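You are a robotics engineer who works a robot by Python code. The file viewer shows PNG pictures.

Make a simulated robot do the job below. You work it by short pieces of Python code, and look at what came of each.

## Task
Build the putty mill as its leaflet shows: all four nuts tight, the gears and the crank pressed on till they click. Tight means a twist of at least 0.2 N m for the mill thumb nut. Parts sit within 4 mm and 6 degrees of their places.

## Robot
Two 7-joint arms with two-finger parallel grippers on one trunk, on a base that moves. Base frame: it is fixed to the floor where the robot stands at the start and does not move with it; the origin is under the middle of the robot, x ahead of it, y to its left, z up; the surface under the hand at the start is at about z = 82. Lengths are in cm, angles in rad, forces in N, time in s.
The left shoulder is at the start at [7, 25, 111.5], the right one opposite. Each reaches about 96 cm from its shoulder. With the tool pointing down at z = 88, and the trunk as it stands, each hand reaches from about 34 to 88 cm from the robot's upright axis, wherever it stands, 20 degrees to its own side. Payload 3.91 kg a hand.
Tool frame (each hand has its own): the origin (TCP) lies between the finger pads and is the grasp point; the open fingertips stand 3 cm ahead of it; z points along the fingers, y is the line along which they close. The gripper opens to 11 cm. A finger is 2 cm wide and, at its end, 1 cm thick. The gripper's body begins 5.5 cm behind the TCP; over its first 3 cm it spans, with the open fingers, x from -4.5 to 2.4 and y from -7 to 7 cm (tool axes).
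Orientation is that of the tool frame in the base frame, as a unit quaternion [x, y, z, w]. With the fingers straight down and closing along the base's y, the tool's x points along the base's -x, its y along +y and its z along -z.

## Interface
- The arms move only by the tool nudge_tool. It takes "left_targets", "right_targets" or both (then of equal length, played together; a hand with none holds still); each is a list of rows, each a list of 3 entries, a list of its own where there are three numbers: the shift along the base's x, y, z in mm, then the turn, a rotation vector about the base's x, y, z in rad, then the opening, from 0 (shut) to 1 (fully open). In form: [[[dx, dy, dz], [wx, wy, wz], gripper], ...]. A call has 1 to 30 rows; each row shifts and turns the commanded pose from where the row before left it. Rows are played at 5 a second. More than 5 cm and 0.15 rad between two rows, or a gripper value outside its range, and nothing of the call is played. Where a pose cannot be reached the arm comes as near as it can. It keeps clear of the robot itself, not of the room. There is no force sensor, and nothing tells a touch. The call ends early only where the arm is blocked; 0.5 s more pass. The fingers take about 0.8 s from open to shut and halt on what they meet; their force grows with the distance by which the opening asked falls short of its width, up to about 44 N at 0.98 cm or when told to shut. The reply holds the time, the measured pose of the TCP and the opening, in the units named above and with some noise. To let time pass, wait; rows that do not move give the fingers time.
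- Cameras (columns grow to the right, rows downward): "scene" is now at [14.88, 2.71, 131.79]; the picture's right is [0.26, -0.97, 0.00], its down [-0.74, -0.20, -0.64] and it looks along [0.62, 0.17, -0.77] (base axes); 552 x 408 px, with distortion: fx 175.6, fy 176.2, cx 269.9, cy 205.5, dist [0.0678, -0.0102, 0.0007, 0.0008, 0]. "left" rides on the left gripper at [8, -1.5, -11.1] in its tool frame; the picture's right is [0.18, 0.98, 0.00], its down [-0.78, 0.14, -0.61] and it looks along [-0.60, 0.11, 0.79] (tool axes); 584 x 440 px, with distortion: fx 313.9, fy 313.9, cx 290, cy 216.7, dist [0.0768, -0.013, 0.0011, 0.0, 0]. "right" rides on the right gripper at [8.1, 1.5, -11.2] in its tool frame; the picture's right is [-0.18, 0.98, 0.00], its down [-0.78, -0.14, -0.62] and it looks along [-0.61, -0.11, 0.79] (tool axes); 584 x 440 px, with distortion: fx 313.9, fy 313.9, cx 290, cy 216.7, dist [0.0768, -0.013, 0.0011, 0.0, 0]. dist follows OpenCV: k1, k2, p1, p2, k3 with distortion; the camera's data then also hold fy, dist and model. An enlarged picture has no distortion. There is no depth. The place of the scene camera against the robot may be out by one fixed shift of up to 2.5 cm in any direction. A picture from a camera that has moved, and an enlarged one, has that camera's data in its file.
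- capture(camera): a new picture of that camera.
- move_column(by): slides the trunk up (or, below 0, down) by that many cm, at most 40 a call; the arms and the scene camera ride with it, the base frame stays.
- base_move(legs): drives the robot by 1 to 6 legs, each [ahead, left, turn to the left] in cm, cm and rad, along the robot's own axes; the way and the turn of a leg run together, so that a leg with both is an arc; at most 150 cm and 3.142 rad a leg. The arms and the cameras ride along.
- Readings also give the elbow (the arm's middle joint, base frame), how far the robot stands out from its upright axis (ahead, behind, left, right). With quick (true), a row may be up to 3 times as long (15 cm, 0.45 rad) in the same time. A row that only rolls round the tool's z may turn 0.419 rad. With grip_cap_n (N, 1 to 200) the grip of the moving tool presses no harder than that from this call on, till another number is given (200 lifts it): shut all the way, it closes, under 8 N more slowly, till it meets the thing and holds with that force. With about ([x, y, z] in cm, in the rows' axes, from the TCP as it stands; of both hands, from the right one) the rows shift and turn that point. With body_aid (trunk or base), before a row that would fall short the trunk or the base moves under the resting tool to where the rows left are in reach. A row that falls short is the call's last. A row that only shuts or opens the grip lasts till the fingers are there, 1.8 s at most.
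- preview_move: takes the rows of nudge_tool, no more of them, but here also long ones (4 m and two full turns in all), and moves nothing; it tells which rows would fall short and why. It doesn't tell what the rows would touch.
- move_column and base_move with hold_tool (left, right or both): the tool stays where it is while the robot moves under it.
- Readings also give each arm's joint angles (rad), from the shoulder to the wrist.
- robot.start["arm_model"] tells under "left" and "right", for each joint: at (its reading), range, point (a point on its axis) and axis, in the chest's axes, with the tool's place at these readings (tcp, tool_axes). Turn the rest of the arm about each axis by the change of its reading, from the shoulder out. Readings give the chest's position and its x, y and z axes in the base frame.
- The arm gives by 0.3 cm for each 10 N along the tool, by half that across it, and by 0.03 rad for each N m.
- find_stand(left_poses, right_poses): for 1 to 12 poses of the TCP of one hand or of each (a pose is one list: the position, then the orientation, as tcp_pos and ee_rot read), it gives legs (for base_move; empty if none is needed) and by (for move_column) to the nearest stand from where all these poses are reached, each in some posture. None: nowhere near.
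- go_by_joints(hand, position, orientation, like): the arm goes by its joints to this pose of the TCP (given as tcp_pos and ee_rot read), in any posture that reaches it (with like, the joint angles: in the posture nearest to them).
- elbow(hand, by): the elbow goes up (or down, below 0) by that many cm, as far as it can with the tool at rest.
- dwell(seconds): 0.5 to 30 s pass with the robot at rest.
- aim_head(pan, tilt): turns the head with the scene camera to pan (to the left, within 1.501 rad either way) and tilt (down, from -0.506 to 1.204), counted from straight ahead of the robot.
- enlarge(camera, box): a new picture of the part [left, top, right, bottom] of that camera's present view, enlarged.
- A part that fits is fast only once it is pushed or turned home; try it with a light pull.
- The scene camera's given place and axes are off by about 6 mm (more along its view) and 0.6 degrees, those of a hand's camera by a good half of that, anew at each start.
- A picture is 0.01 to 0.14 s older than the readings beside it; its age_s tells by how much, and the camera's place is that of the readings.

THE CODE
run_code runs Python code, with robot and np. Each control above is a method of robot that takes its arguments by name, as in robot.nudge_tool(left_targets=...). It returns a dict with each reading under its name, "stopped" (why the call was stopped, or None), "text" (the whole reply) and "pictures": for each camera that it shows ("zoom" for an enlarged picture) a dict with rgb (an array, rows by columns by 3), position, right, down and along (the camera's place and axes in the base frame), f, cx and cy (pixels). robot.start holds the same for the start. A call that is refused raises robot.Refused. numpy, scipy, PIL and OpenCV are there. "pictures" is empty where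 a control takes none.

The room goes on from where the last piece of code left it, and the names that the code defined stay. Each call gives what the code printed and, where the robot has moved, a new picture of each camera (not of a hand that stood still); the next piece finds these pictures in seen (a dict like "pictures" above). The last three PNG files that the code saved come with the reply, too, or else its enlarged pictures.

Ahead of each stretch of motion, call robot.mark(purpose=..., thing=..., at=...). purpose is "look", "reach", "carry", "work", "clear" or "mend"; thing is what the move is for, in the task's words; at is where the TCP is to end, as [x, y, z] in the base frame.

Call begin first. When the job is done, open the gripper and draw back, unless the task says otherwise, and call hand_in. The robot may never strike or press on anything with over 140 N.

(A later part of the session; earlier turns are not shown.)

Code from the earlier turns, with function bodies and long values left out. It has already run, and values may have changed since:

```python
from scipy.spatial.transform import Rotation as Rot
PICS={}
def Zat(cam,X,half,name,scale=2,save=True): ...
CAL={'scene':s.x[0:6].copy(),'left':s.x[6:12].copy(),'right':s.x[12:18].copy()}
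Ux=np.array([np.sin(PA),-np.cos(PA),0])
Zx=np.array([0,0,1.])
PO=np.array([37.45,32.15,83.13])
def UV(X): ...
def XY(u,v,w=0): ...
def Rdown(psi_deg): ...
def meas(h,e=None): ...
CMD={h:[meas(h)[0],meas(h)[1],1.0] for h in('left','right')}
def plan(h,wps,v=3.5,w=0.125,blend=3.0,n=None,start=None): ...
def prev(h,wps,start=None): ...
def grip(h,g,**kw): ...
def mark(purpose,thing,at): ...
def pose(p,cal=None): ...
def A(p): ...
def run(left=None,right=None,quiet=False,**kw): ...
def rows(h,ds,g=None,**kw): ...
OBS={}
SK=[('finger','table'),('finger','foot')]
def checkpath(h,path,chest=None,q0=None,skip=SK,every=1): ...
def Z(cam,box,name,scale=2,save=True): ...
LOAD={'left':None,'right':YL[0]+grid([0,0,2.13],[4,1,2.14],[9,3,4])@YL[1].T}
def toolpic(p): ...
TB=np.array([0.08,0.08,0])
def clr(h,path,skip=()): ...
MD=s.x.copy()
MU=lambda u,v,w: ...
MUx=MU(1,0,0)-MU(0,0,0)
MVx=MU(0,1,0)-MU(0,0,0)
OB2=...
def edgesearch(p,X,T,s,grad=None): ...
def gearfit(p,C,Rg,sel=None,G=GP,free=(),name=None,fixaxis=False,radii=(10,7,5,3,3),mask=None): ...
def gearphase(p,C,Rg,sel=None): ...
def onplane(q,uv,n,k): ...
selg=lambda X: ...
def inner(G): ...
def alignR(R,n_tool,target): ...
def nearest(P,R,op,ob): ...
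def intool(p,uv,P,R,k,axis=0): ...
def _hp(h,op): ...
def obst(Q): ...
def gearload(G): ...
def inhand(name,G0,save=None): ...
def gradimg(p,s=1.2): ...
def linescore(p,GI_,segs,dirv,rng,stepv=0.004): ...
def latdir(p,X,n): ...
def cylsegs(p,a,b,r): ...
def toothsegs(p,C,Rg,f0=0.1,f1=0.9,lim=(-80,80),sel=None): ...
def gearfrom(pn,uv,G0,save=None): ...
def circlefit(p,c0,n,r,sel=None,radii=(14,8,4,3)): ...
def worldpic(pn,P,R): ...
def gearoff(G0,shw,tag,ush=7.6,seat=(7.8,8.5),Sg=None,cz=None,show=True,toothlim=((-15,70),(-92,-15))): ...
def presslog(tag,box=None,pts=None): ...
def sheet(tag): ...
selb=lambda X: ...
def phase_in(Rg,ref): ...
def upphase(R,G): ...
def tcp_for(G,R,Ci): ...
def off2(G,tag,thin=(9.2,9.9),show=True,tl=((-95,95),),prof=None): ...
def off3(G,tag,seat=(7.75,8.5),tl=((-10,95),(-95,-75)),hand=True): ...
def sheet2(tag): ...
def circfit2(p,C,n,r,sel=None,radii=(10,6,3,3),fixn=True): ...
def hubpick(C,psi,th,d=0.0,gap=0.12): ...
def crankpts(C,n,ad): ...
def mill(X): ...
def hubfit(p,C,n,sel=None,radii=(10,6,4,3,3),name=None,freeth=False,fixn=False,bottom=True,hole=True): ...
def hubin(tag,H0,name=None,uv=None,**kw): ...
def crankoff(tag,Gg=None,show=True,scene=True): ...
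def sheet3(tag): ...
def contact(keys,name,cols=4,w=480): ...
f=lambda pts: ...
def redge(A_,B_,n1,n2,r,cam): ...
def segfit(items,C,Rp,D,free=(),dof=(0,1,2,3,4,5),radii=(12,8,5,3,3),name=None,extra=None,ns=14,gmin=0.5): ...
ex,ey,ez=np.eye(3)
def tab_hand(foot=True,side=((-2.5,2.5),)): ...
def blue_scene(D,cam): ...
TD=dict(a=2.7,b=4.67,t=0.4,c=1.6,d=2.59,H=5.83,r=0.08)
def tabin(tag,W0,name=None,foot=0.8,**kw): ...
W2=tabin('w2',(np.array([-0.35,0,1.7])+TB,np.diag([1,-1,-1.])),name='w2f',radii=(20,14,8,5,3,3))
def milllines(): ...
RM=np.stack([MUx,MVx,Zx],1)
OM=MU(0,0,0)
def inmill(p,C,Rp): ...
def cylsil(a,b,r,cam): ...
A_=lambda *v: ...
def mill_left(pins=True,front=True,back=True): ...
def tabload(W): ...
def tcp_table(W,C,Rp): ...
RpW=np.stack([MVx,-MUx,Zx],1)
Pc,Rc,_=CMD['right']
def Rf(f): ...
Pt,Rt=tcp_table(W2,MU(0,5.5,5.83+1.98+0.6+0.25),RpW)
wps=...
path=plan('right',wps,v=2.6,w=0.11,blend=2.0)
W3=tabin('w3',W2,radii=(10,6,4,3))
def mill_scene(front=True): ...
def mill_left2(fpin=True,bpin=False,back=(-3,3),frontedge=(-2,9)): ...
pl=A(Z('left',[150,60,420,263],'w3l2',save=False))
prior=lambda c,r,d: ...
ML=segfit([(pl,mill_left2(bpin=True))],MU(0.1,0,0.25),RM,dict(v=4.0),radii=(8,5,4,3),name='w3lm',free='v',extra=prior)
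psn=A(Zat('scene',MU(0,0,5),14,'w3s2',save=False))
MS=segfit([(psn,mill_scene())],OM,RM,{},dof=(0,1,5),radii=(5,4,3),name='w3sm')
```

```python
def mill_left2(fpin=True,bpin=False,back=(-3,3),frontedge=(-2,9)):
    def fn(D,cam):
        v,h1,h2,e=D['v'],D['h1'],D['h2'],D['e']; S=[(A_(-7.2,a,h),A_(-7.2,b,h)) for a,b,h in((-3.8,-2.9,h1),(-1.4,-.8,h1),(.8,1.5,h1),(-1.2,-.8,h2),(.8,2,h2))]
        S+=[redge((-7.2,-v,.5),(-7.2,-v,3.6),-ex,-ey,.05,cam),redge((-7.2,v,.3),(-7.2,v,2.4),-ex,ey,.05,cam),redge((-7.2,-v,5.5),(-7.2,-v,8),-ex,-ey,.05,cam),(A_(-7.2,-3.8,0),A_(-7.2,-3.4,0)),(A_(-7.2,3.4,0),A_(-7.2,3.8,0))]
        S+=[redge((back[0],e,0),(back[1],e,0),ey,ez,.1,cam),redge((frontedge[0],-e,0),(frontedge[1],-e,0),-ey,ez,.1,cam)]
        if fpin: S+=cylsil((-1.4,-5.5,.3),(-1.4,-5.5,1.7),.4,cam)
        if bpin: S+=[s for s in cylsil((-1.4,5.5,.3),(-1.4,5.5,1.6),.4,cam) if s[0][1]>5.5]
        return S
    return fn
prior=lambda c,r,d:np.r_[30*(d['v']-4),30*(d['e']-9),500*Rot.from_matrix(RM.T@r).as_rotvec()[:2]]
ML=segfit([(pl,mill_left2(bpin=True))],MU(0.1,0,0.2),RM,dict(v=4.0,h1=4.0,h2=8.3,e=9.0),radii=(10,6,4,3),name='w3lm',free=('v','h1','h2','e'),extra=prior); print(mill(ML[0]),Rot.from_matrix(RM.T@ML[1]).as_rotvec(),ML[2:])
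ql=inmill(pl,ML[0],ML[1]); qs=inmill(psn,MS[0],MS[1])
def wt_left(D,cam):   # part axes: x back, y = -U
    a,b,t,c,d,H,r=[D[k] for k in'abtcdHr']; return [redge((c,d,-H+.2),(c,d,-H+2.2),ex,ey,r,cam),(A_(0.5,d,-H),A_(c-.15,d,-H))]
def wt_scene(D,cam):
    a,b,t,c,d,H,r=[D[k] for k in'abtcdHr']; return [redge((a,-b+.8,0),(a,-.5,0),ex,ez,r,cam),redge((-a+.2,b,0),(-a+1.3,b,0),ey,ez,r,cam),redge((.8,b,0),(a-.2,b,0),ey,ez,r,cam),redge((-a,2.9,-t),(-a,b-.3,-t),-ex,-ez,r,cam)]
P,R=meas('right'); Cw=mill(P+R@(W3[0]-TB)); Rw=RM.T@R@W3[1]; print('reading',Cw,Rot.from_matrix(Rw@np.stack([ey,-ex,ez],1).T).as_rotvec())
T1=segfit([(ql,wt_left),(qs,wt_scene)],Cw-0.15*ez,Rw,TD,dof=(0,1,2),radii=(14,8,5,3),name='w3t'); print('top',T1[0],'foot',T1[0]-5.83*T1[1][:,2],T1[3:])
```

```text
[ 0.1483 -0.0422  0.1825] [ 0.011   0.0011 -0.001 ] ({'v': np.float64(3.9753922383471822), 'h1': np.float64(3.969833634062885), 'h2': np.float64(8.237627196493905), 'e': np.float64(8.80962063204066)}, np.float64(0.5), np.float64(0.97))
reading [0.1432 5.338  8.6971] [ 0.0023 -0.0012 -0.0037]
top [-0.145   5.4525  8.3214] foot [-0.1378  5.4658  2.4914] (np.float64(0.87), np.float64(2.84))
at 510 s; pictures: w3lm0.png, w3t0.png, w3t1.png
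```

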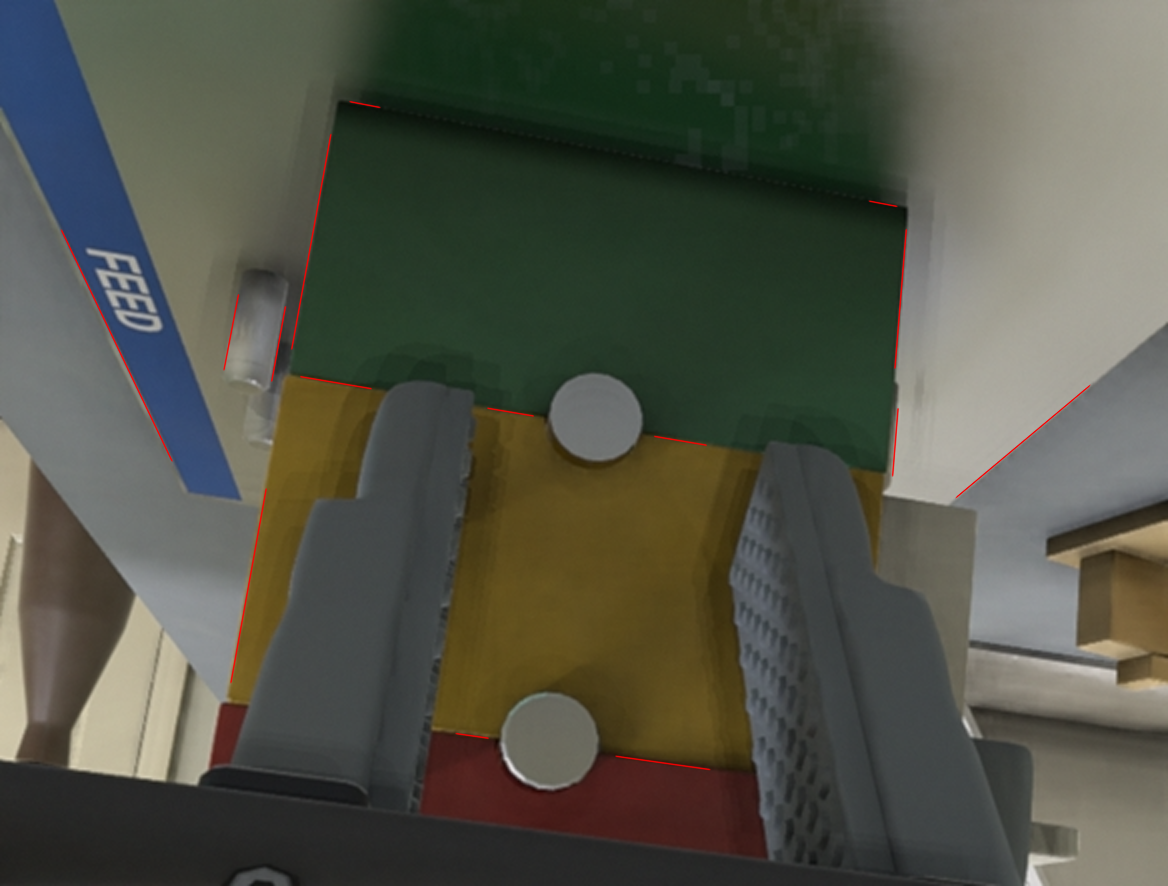

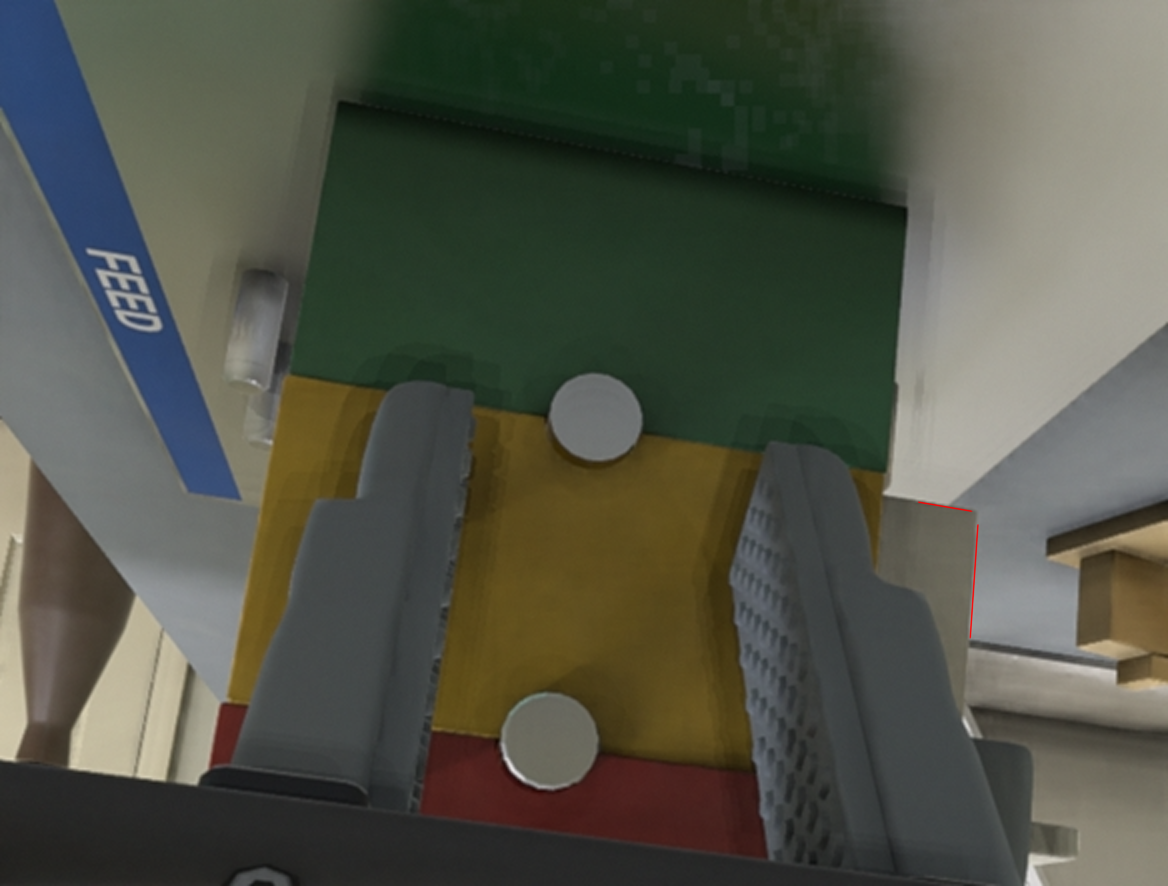

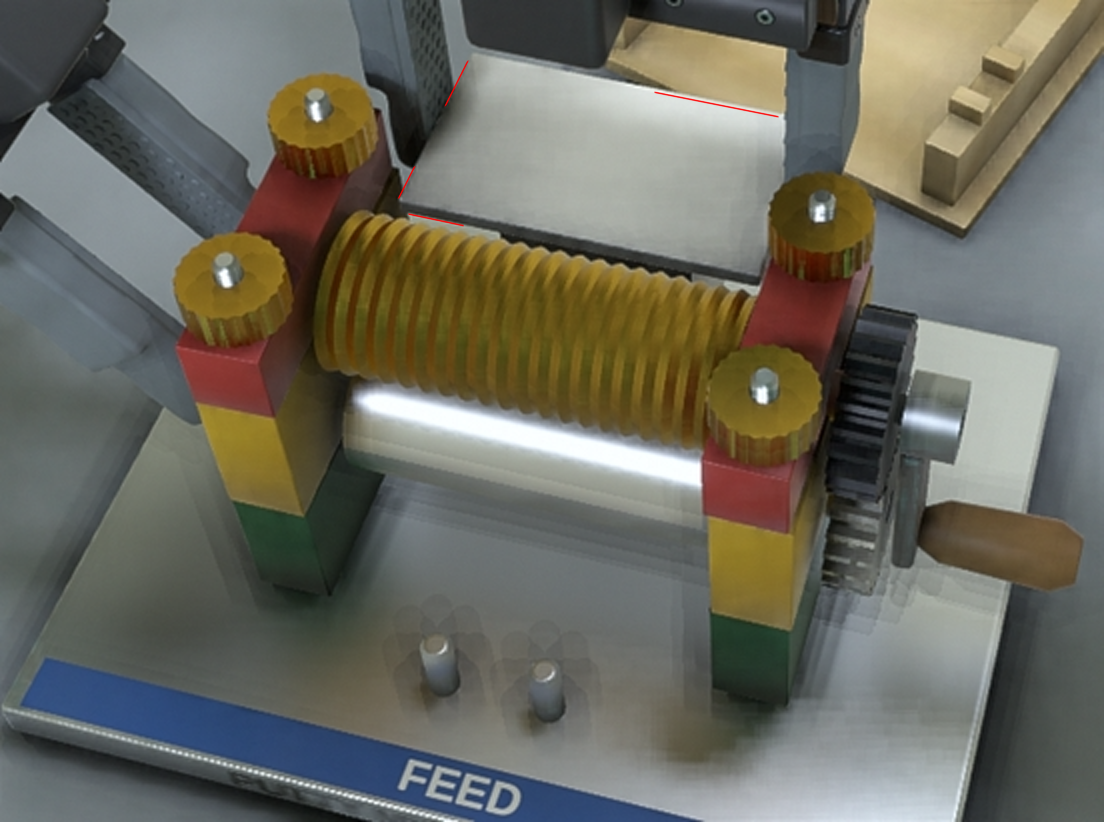

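```python
def plate_hand(sv=1,vr=(3.5,8.6),vl=(3.0,8.6)):
    def fn(D,cam):
        a,e,h=D['a'],D['e'],D['h']
        return [redge((a,sv*vr[0],0),(a,sv*vr[1],0),ex,ez,.1,cam),redge((-a,sv*vl[0],0),(-a,sv*vl[1],0),-ex,ez,.1,cam),redge((-11,sv*e,-h),(-1,sv*e,-h),sv*ey,-ez,.1,cam),redge((1,sv*e,-h),(11,sv*e,-h),sv*ey,-ez,.1,cam)]
    return fn
def handoff(tag,W,box=[80,20,500,335],fn=None,name=None):
    P,R=meas('right'); Z('right',box,tag,save=False); q=toolpic(tag)
    C0=R.T@(MU(0.1,0,0.2)-P)+TB; M=segfit([(q,fn or plate_hand())],C0,R.T@RM,dict(a=12.0,e=9.0,h=1.15),dof=(0,1,2,5),radii=(14,8,5,3),name=name)
    C=M[1].T@(W[0]-M[0]); Rp=M[1].T@W[1]; print('hand cam: top',C.round(3),'foot',(C-5.83*Rp[:,2]).round(3),'yaw',np.degrees(np.arctan2(Rp[0,0],abs(Rp[1,0]))).round(2),M[3:]); return C,Rp,M
C_,Rp_,M_=handoff('w3b',W3,name='w3b')
def wt_scene(D,cam):
    a,b,t,c,d,H,r=[D[k] for k in'abtcdHr']; return [redge((a,-b+.8,0),(a,-.5,0),ex,ez,r,cam),redge((-a+.2,b,0),(-a+1.3,b,0),ey,ez,r,cam),redge((-a+.2,-b,0),(-a+1,-b,0),-ey,ez,r,cam),redge((.8,b,0),(a-.2,b,0),ey,ez,r,cam),redge((-a,2.9,-t),(-a,b-.3,-t),-ex,-ez,r,cam)]
psz=A(Zat('scene',MU(0,4,8.5),8,'w3s3',save=False)); qs=inmill(psz,MS[0],MS[1])
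T1=segfit([(ql,wt_left),(qs,wt_scene)],T1[0],Rw,TD,dof=(0,1,2),radii=(10,6,4,3),name='w3t'); print('top',T1[0],'foot',T1[0]-5.83*T1[1][:,2],T1[3:])
```

```text
hand cam: top [-0.008  5.417  8.609] foot [-0.001  5.43   2.779] yaw 0.23 (np.float64(0.51), np.float64(1.3))
top [-0.0938  5.4615  8.3286] foot [-0.0867  5.4749  2.4986] (np.float64(1.09), np.float64(2.45))
at 510 s; pictures: w3b0.png, w3t0.png, w3t1.png
```

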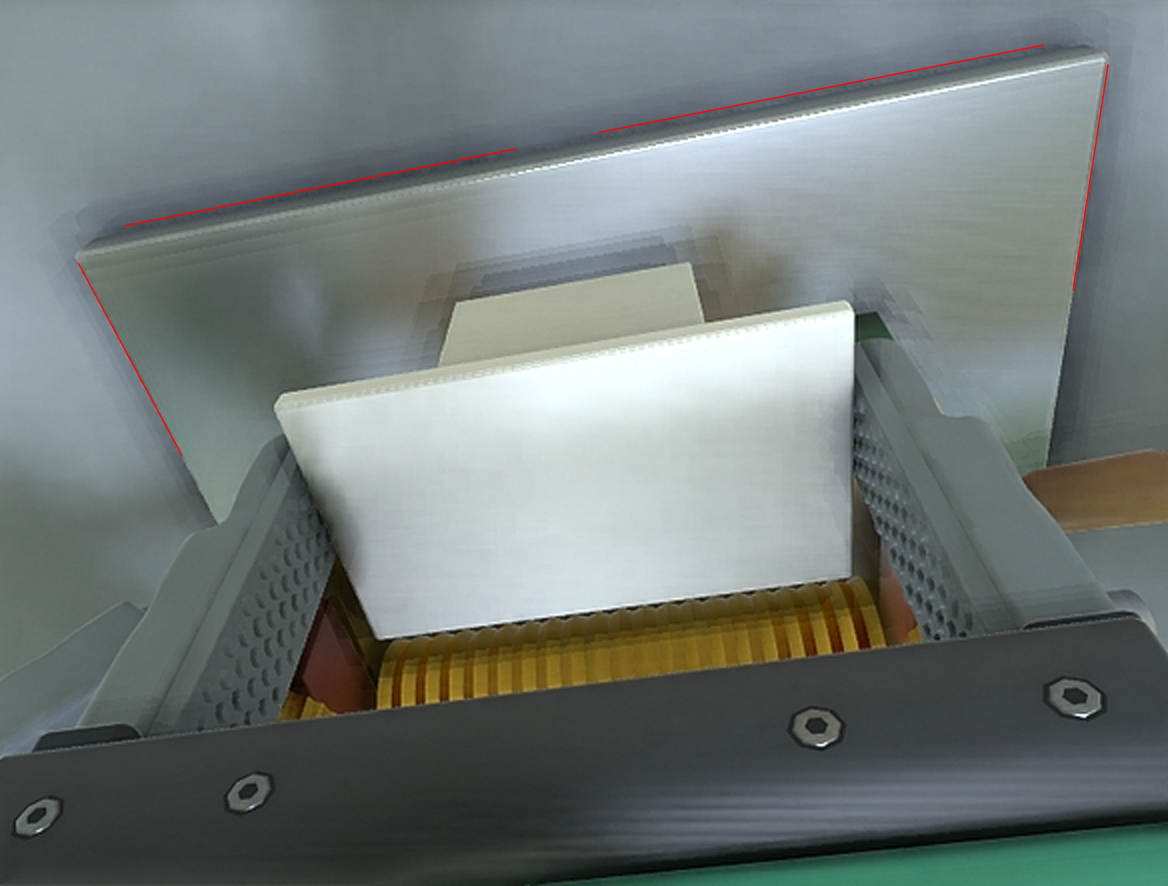

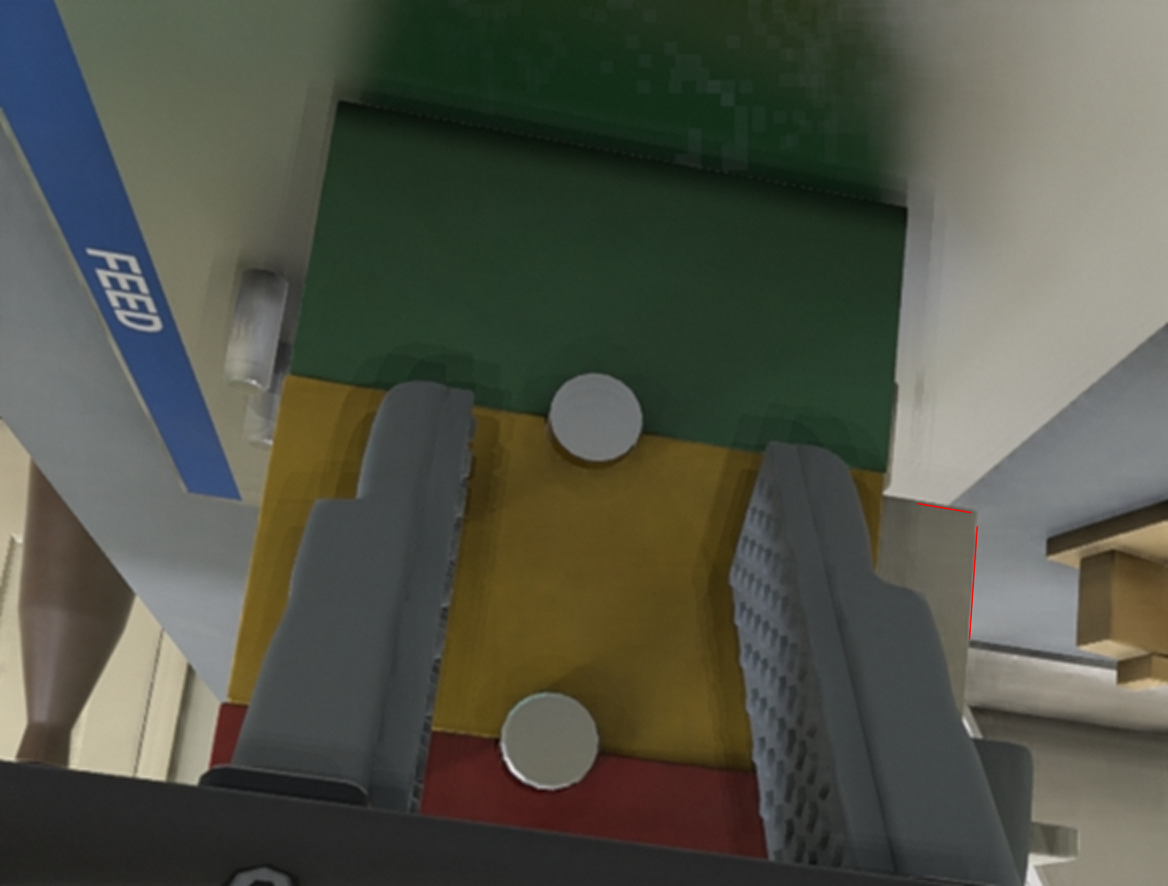

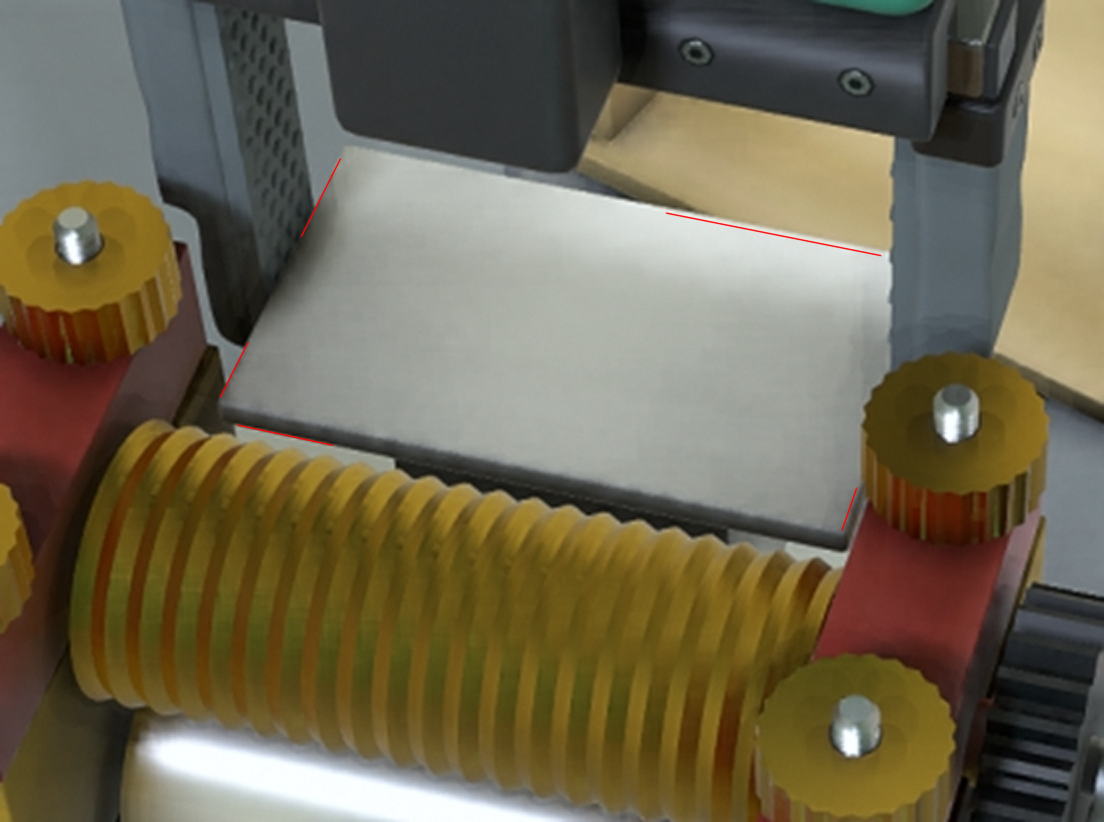

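```python
mark('carry','white table',CMD['right'][0]-2.7*Zx)
rows('right',[0.02*MUx-0.15*Zx,-0.3*Zx,-0.25*Zx,-0.25*Zx,-0.2*Zx])
W4=tabin('w4',W3,radii=(10,6,4,3)); C_,Rp_,M_=handoff('w4b',W4)
Z('left',[330,130,420,220],'w4l')
```

```text
right t 511.9 P [42.32 35.64 92.27] UV [-1.45  5.81  9.14] head 21.7 err [ 0.05 -0.    0.  ] [-0.004 -0.001 -0.003] w 9.34 q [1.845, -0.133, -1.857, 1.492, -1.26, 1.285, 1.541] elb [52.7, 1.24, 121.59]
table in hand [-0.3204  0.072   1.6278] [-0.0016 -0.004   0.0018] (np.float64(0.26), np.float64(0.53)) w 9.34
hand cam: top [-0.061  5.898  7.413] foot [-0.033  5.894  1.584] yaw -0.17 (np.float64(0.36), np.float64(1.33))
at 512 s; pictures: scene, right, w4l.png
```

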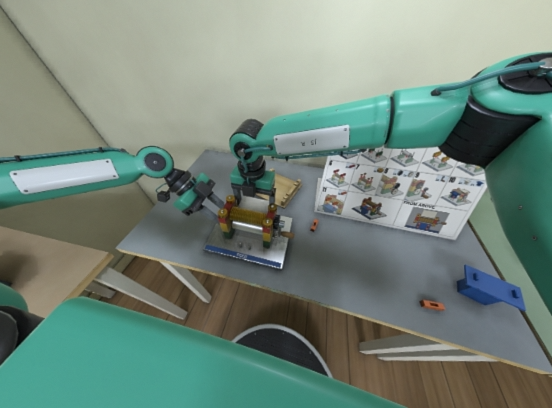

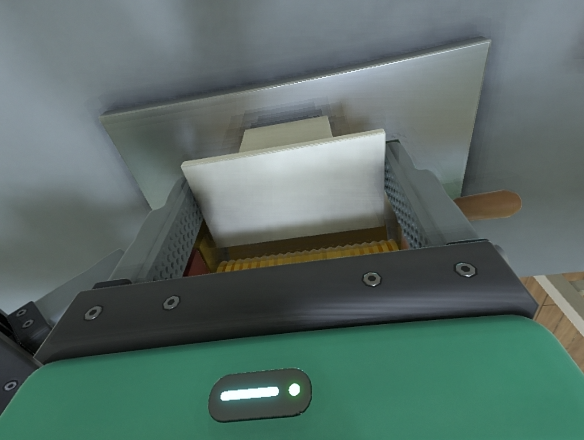

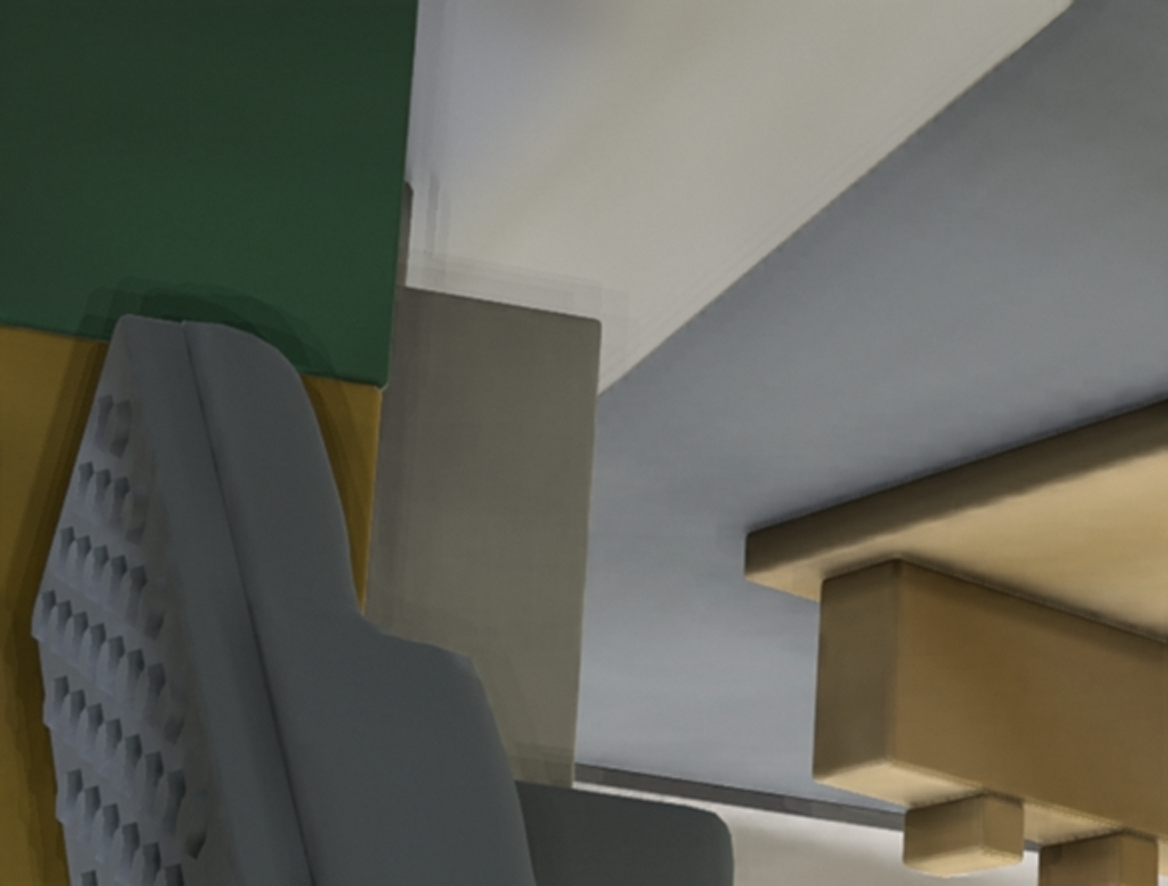

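```python
rows('right',[-0.2*Zx,-0.45*Zx,-0.45*Zx,-0.35*Zx,-0.25*Zx])
W5=tabin('w5',W4,radii=(10,6,4,3)); C_,Rp_,M_=handoff('w5b',W5)
pl5=A(Z('left',[150,60,420,263],'w5l',save=False)); ML5=segfit([(pl5,mill_left2(back=(-5,-3.5)))],ML[0],ML[1],ML[2],dof=(0,1,2),radii=(4,3)); ql=inmill(pl5,ML5[0],ML5[1])
T2=segfit([(ql,wt_left)],A_(0,5.5,5.85),Rw,TD,dof=(0,2),radii=(10,6,4,3),name='w5t'); print('top',T2[0],'foot',T2[0]-5.83*T2[1][:,2],T2[3:])
```

```text
right t 513.0 P [42.24 35.66 91.05] UV [-1.5   5.75  7.92] head 21.8 err [-0.03  0.02  0.48] [-0.001  0.002 -0.001] w 9.34 q [1.827, -0.136, -1.873, 1.492, -1.276, 1.265, 1.545] elb [52.48, 1.55, 120.81]
table in hand [-0.3149  0.0761  1.6148] [-0.0012 -0.0016  0.0021] (np.float64(0.44), np.float64(0.53)) w 9.34
hand cam: top [-0.023  5.473  6.12 ] foot [-0.023  5.447  0.29 ] yaw 0.19 (np.float64(0.31), np.float64(0.78))
top [0.0002 5.5028 5.7122] foot [ 0.0073  5.5162 -0.1178] (np.float64(0.06), np.float64(0.06))
at 513 s; pictures: scene, right, w5t0.png
```

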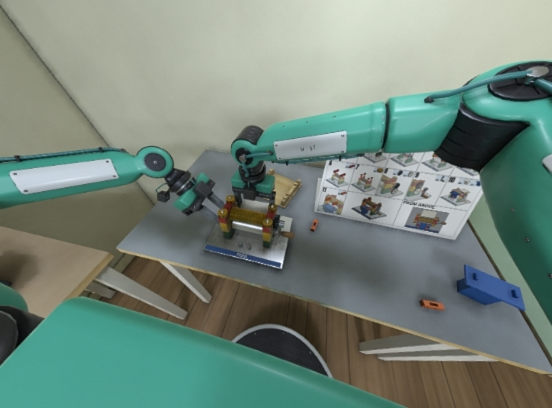

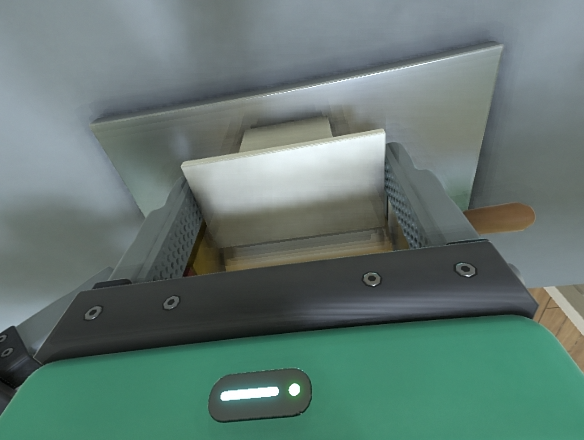

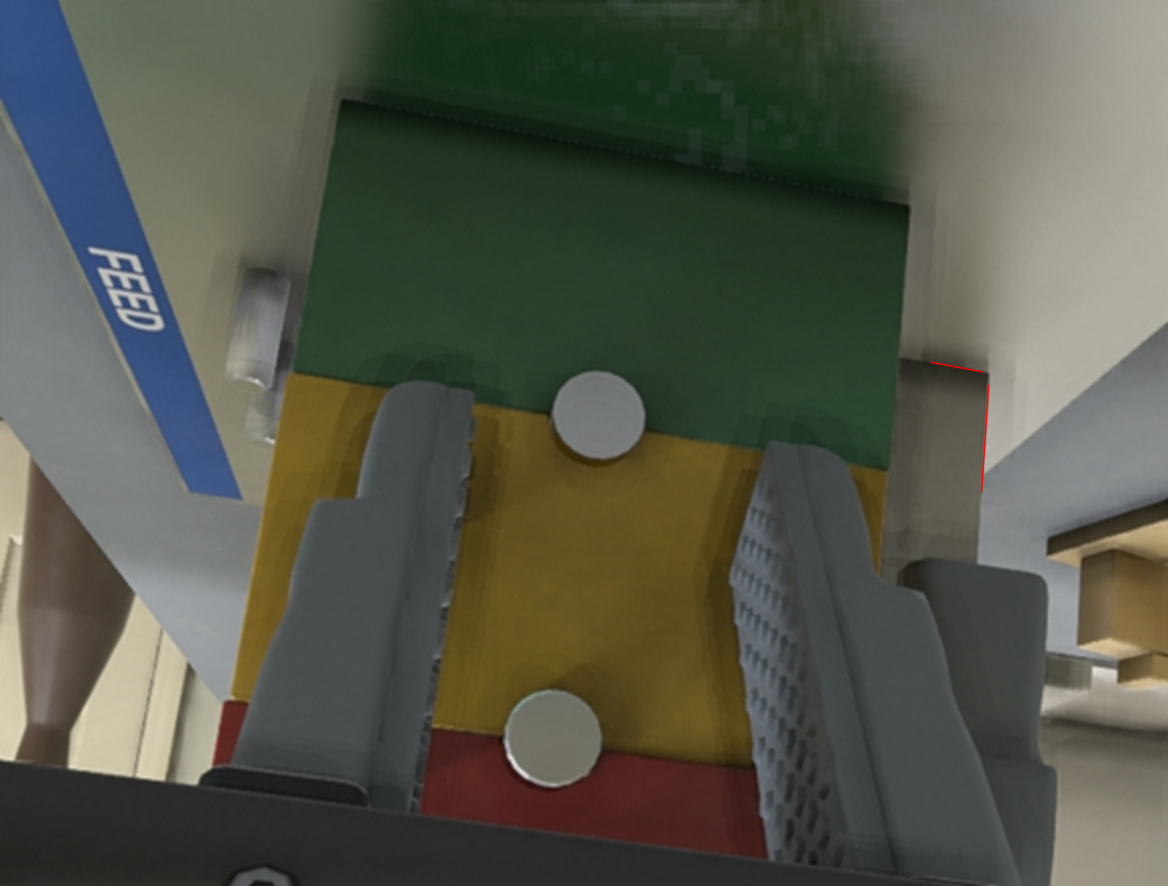

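```python
LOAD['right']=None
OB2['whiteM']=([MD[0],MD[1]+5.5,3],0,[4.7,2.7,3.0]); OB2['blue']=([57.13,-1.39,1.8],-18.05,[4.7,2.7,2.95])
Bc=XY(57.13,-1.39,4.73); psiB=21.6-18.05; RBt=Rdown(psiB)
PgB=Bc-0.35*RBt[:,0]+1.7*Zx; Ph=PgB+1.9*Zx
P0,R0,_=CMD['right']
wps=[(P0+3.0*Zx+0.6*MVx,R0,0.96),(P0+5.0*Zx+2.5*MVx+3*MUx,R0,0.97),(XY(22,6.5,13),Rdown(15),1.0),(Ph+3.5*Zx-2*Ux,RBt,1.0),(Ph,RBt,1.0)]
path=plan('right',wps,v=4.0,w=0.125,start=(P0,R0,0.96),blend=2.0); print(len(path),clr('right',path)); checkpath('right',path); print(prev('right',wps))
print([mill(p).round(1).tolist() for p,r,g in path[:6]])
```

```text
19 [(0.55, 'finger', 'whiteM'), (0.99, 'finger', 'blue'), (1.17, 'finger', 'mill'), (1.32, 'finger', 'tenons'), (2.98, 'finger', 'gearsM')]
worst [((0.55, 'finger', 'whiteM'), 0, np.float64(0.0), [1.57, -0.1, -1.57, 1.47, -1.57, 1.57, 1.57]), ((0.99, 'finger', 'blue'), 18, np.float64(0.0), [1.46, 1.48, -1.48, 2.24, -1.59, 1.56, 1.08]), ((1.32, 'finger', 'tenons'), 17, np.float64(0.0), [1.62, 1.47, -1.61, 2.25, -1.56, 1.58, 1.1])] max ik err 0.0 end q [1.46, 1.48, -1.48, 2.24, -1.59, 1.56, 1.08]
every row is in reach
[[0.0, 6.2, 8.9], [1.2, 7.2, 11.1], [4.2, 8.2, 12.4], [8.0, 7.9, 12.6], [11.7, 7.6, 12.7], [15.5, 7.2, 12.8]]
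at 513 s; pictures: scene
```

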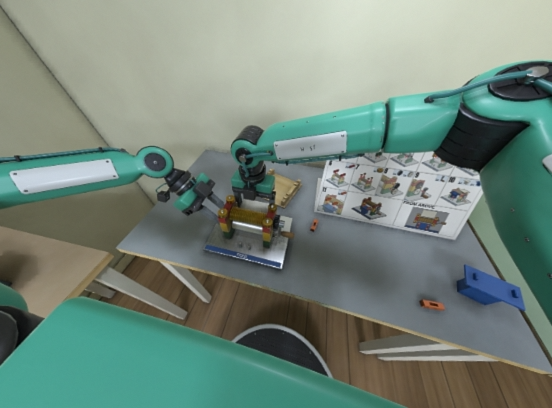

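```python
wps[0]=(P0+4.0*Zx+0.6*MVx,R0,0.96); wps[1]=(P0+5.5*Zx+2.5*MVx+3*MUx,R0,0.97)
path=plan('right',wps,v=4.0,w=0.125,start=(P0,R0,0.96),blend=1.5,n=20); print(clr('right',path))
mark('clear','white table',wps[0][0])
grip('right',0.96,quiet=True)
mark('reach','blue table',Ph)
run(right=path)
Z('right',[130,60,450,300],'b1'); Zat('scene',MU(0,2,6),12,'w_after')
```

```text
[(0.55, 'finger', 'whiteM'), (0.99, 'finger', 'blue'), (1.09, 'finger', 'mill'), (1.29, 'finger', 'tenons'), (2.9, 'finger', 'gearsM')]
right t 518.9 P [ 56.65 -21.52  91.42] UV [56.97 -1.91  8.29] head 3.7 err [-0.19 -0.02 -0.04] [0.004 0.    0.002] w 10.95 q [2.082, 1.477, -2.138, 2.255, -1.571, 1.492, 1.082] elb [39.28, -54.43, 113.31]
at 519 s; pictures: scene, right, b1.png, w_after.png
```

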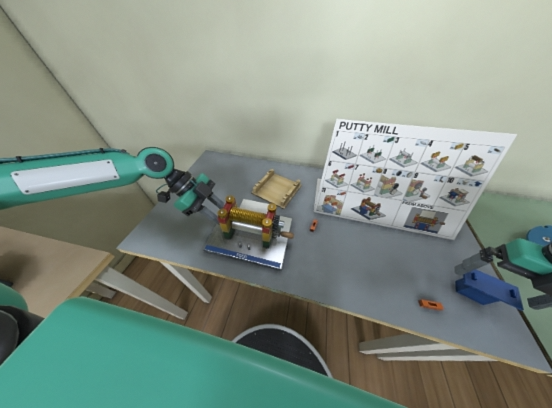

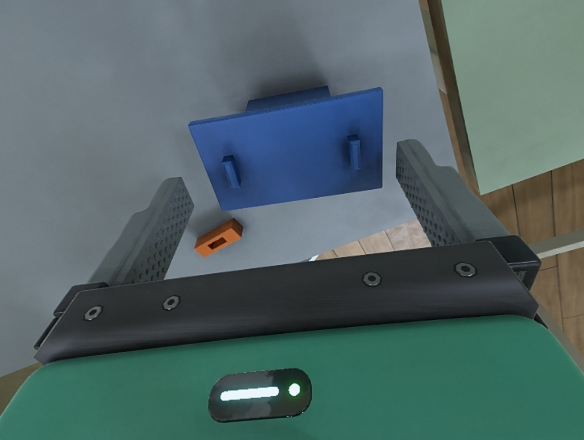

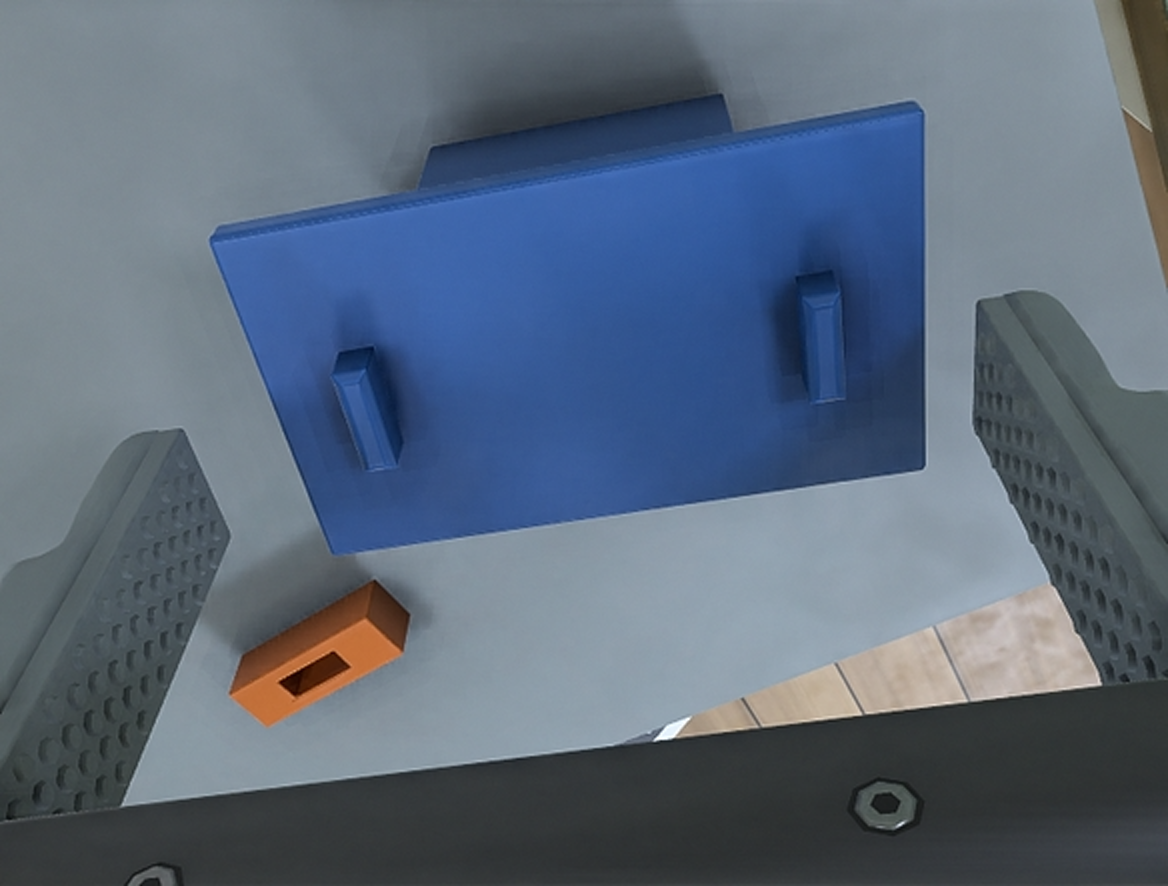

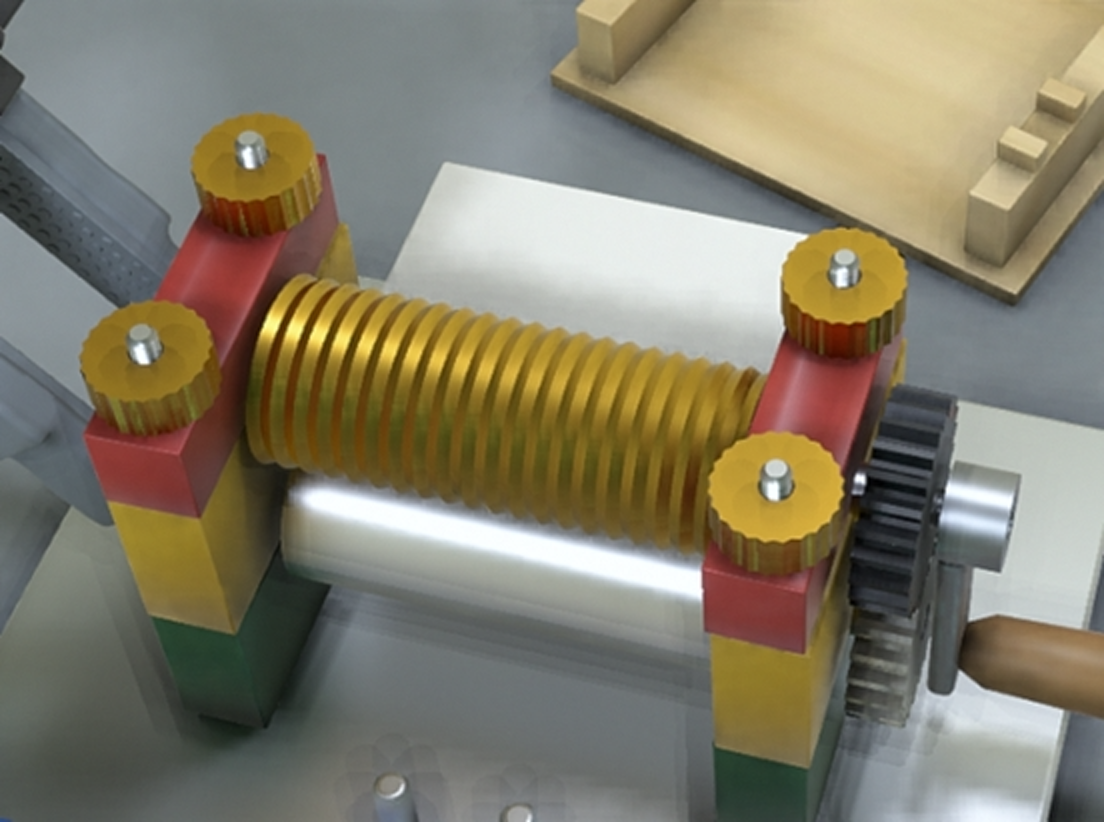

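```python
pw=A(PICS['w_after']); qs=inmill(pw,MS[0],MS[1])
def wt_scene2(D,cam):
    a,b,t,c,d,H,r=[D[k] for k in'abtcdHr']; return [redge((a,-3,0),(a,4.3,0),ex,ez,r,cam),redge((-1,b,0),(a-.2,b,0),ey,ez,r,cam)]
T3=segfit([(qs,wt_scene2)],A_(0,5.5,5.85),np.stack([ey,-ex,ez],1),TD,dof=(1,2),radii=(10,6,4,3)); print('white top',T3[0],T3[3:])
P,R=meas('right'); q=toolpic('b1'); nz=R.T@Zx
cs=np.array([onplane(q,uv,nz,PO[2]+4.75-P[2]) for uv in[(210,239),(924,108),(925,468),(333,554)]]); print(cs.round(2))
Bh=segfit([(q,tab_hand(1.0))],cs.mean(0),np.diag([1,-1,-1.]),TD,name='b1f',radii=(14,8,5,3,3)); print(Bh[0],Rot.from_matrix(np.diag([1,-1,-1.])@Bh[1]).as_rotvec().round(4),nz,Bh[3:],UV(P+R@(Bh[0]-TB)))
```

```text
white top [-0.0904  5.5     5.9623] (np.float64(0.01), np.float64(0.03))
[[ 3.46 -4.25  3.56]
 [ 3.52  5.03  3.52]
 [-1.79  5.05  3.52]
 [-1.83 -4.24  3.56]]
[0.8288 0.3774 3.5242] [-0.0027 -0.0009  0.0032] [ 0.0001 -0.004  -1.    ] (np.float64(0.34), np.float64(0.53)) [57.47 -1.28  4.76]
at 519 s; pictures: b1f0.png
```

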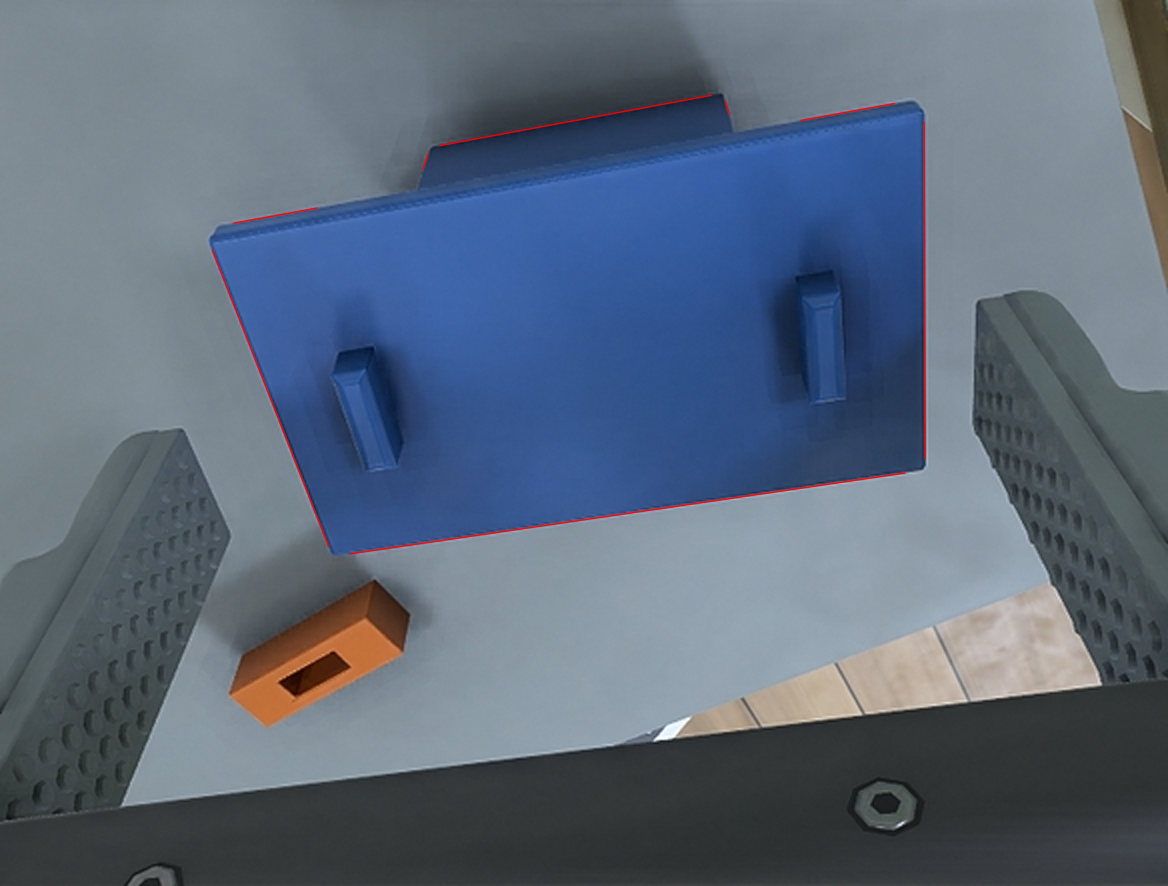

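```python
dt=(Bh[0]-TB)-np.array([0.35,0,1.7]); dt[:2]*=0.8
Pn=CMD['right'][0]+R@dt
mark('reach','blue table',Pn)
run(right=plan('right',[(Pn,None,0.96)],v=1.2),quiet=True)
grip('right',0.0,grip_cap_n=20)
B2=tabin('b2',(np.array([0.35,0,1.7])+TB,np.diag([1,-1,-1.])),name='b2f',radii=(20,14,8,5,3,3))
LOAD['right']=tabload(B2); OB2.pop('blue'); OB2.pop('tenons')
RpB=np.stack([MVx,-MUx,Zx],1)
Pt,Rt=tcp_table(B2,MU(0.1,-5.6,6.3+2.0+0.5),RpB)
Pc,Rc,_=CMD['right']
wps=[(Pc+3.8*Zx,Rc,None),(XY(30,-7.0,UV(Pt)[2]+0.3),Rf(0.6),None),(Pt-3.8*MVx+11*MUx,Rt,None),(Pt-3.8*MVx+2.0*MUx,Rt,None),(Pt-2.9*MVx,Rt,None),(Pt,Rt,None)]
path=plan('right',wps,v=3.2,w=0.11,blend=2.0); print(len(path),clr('right',path,skip=[('load','mill')])); checkpath('right',path,skip=SK+[('load','mill')])
print([ (mill(p+r@(B2[0]-TB)).round(1).tolist()) for p,r,g in path[-8:]]); print(prev('right',wps))
```

```text
right t 521.2 P [ 57.22 -21.74  89.63] UV [57.38 -1.46  6.5 ] head 3.4 err [ 0.05 -0.03 -0.  ] [-0.     0.002 -0.002] w 9.35 q [2.04, 1.471, -2.152, 2.236, -1.602, 1.454, 1.07] elb [39.58, -54.15, 113.29]
table in hand [0.3752 0.0712 1.7428] [-0.0011 -0.0036  0.0043] (np.float64(0.06), np.float64(0.51)) w 9.35
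23 [(0.88, 'finger', 'mill'), (1.21, 'load', 'table'), (2.54, 'load', 'gearsM'), (2.57, 'load', 'ushaft'), (2.87, 'load', 'or2')]
worst [((0.88, 'finger', 'mill'), 22, np.float64(0.0), [1.58, -0.13, -1.55, 1.75, -1.55, 1.58, 1.88]), ((1.21, 'load', 'table'), 0, np.float64(0.0), [1.39, 1.47, -1.44, 2.23, -1.61, 1.55, 1.07]), ((2.11, 'finger', 'mill'), 21, np.float64(0.0), [1.58, -0.14, -1.55, 1.78, -1.55, 1.58, 1.92])] max ik err 0.0 end q [1.58, -0.13, -1.55, 1.75, -1.55, 1.58, 1.88]
[[16.2, -8.7, 8.9], [13.1, -9.1, 8.8], [10.0, -9.4, 8.8], [6.9, -9.4, 8.8], [3.8, -9.4, 8.8], [1.1, -8.7, 8.8], [0.1, -6.8, 8.8], [0.1, -5.6, 8.8]]
every row is in reach
at 521 s; pictures: scene, right, b2f0.png
```

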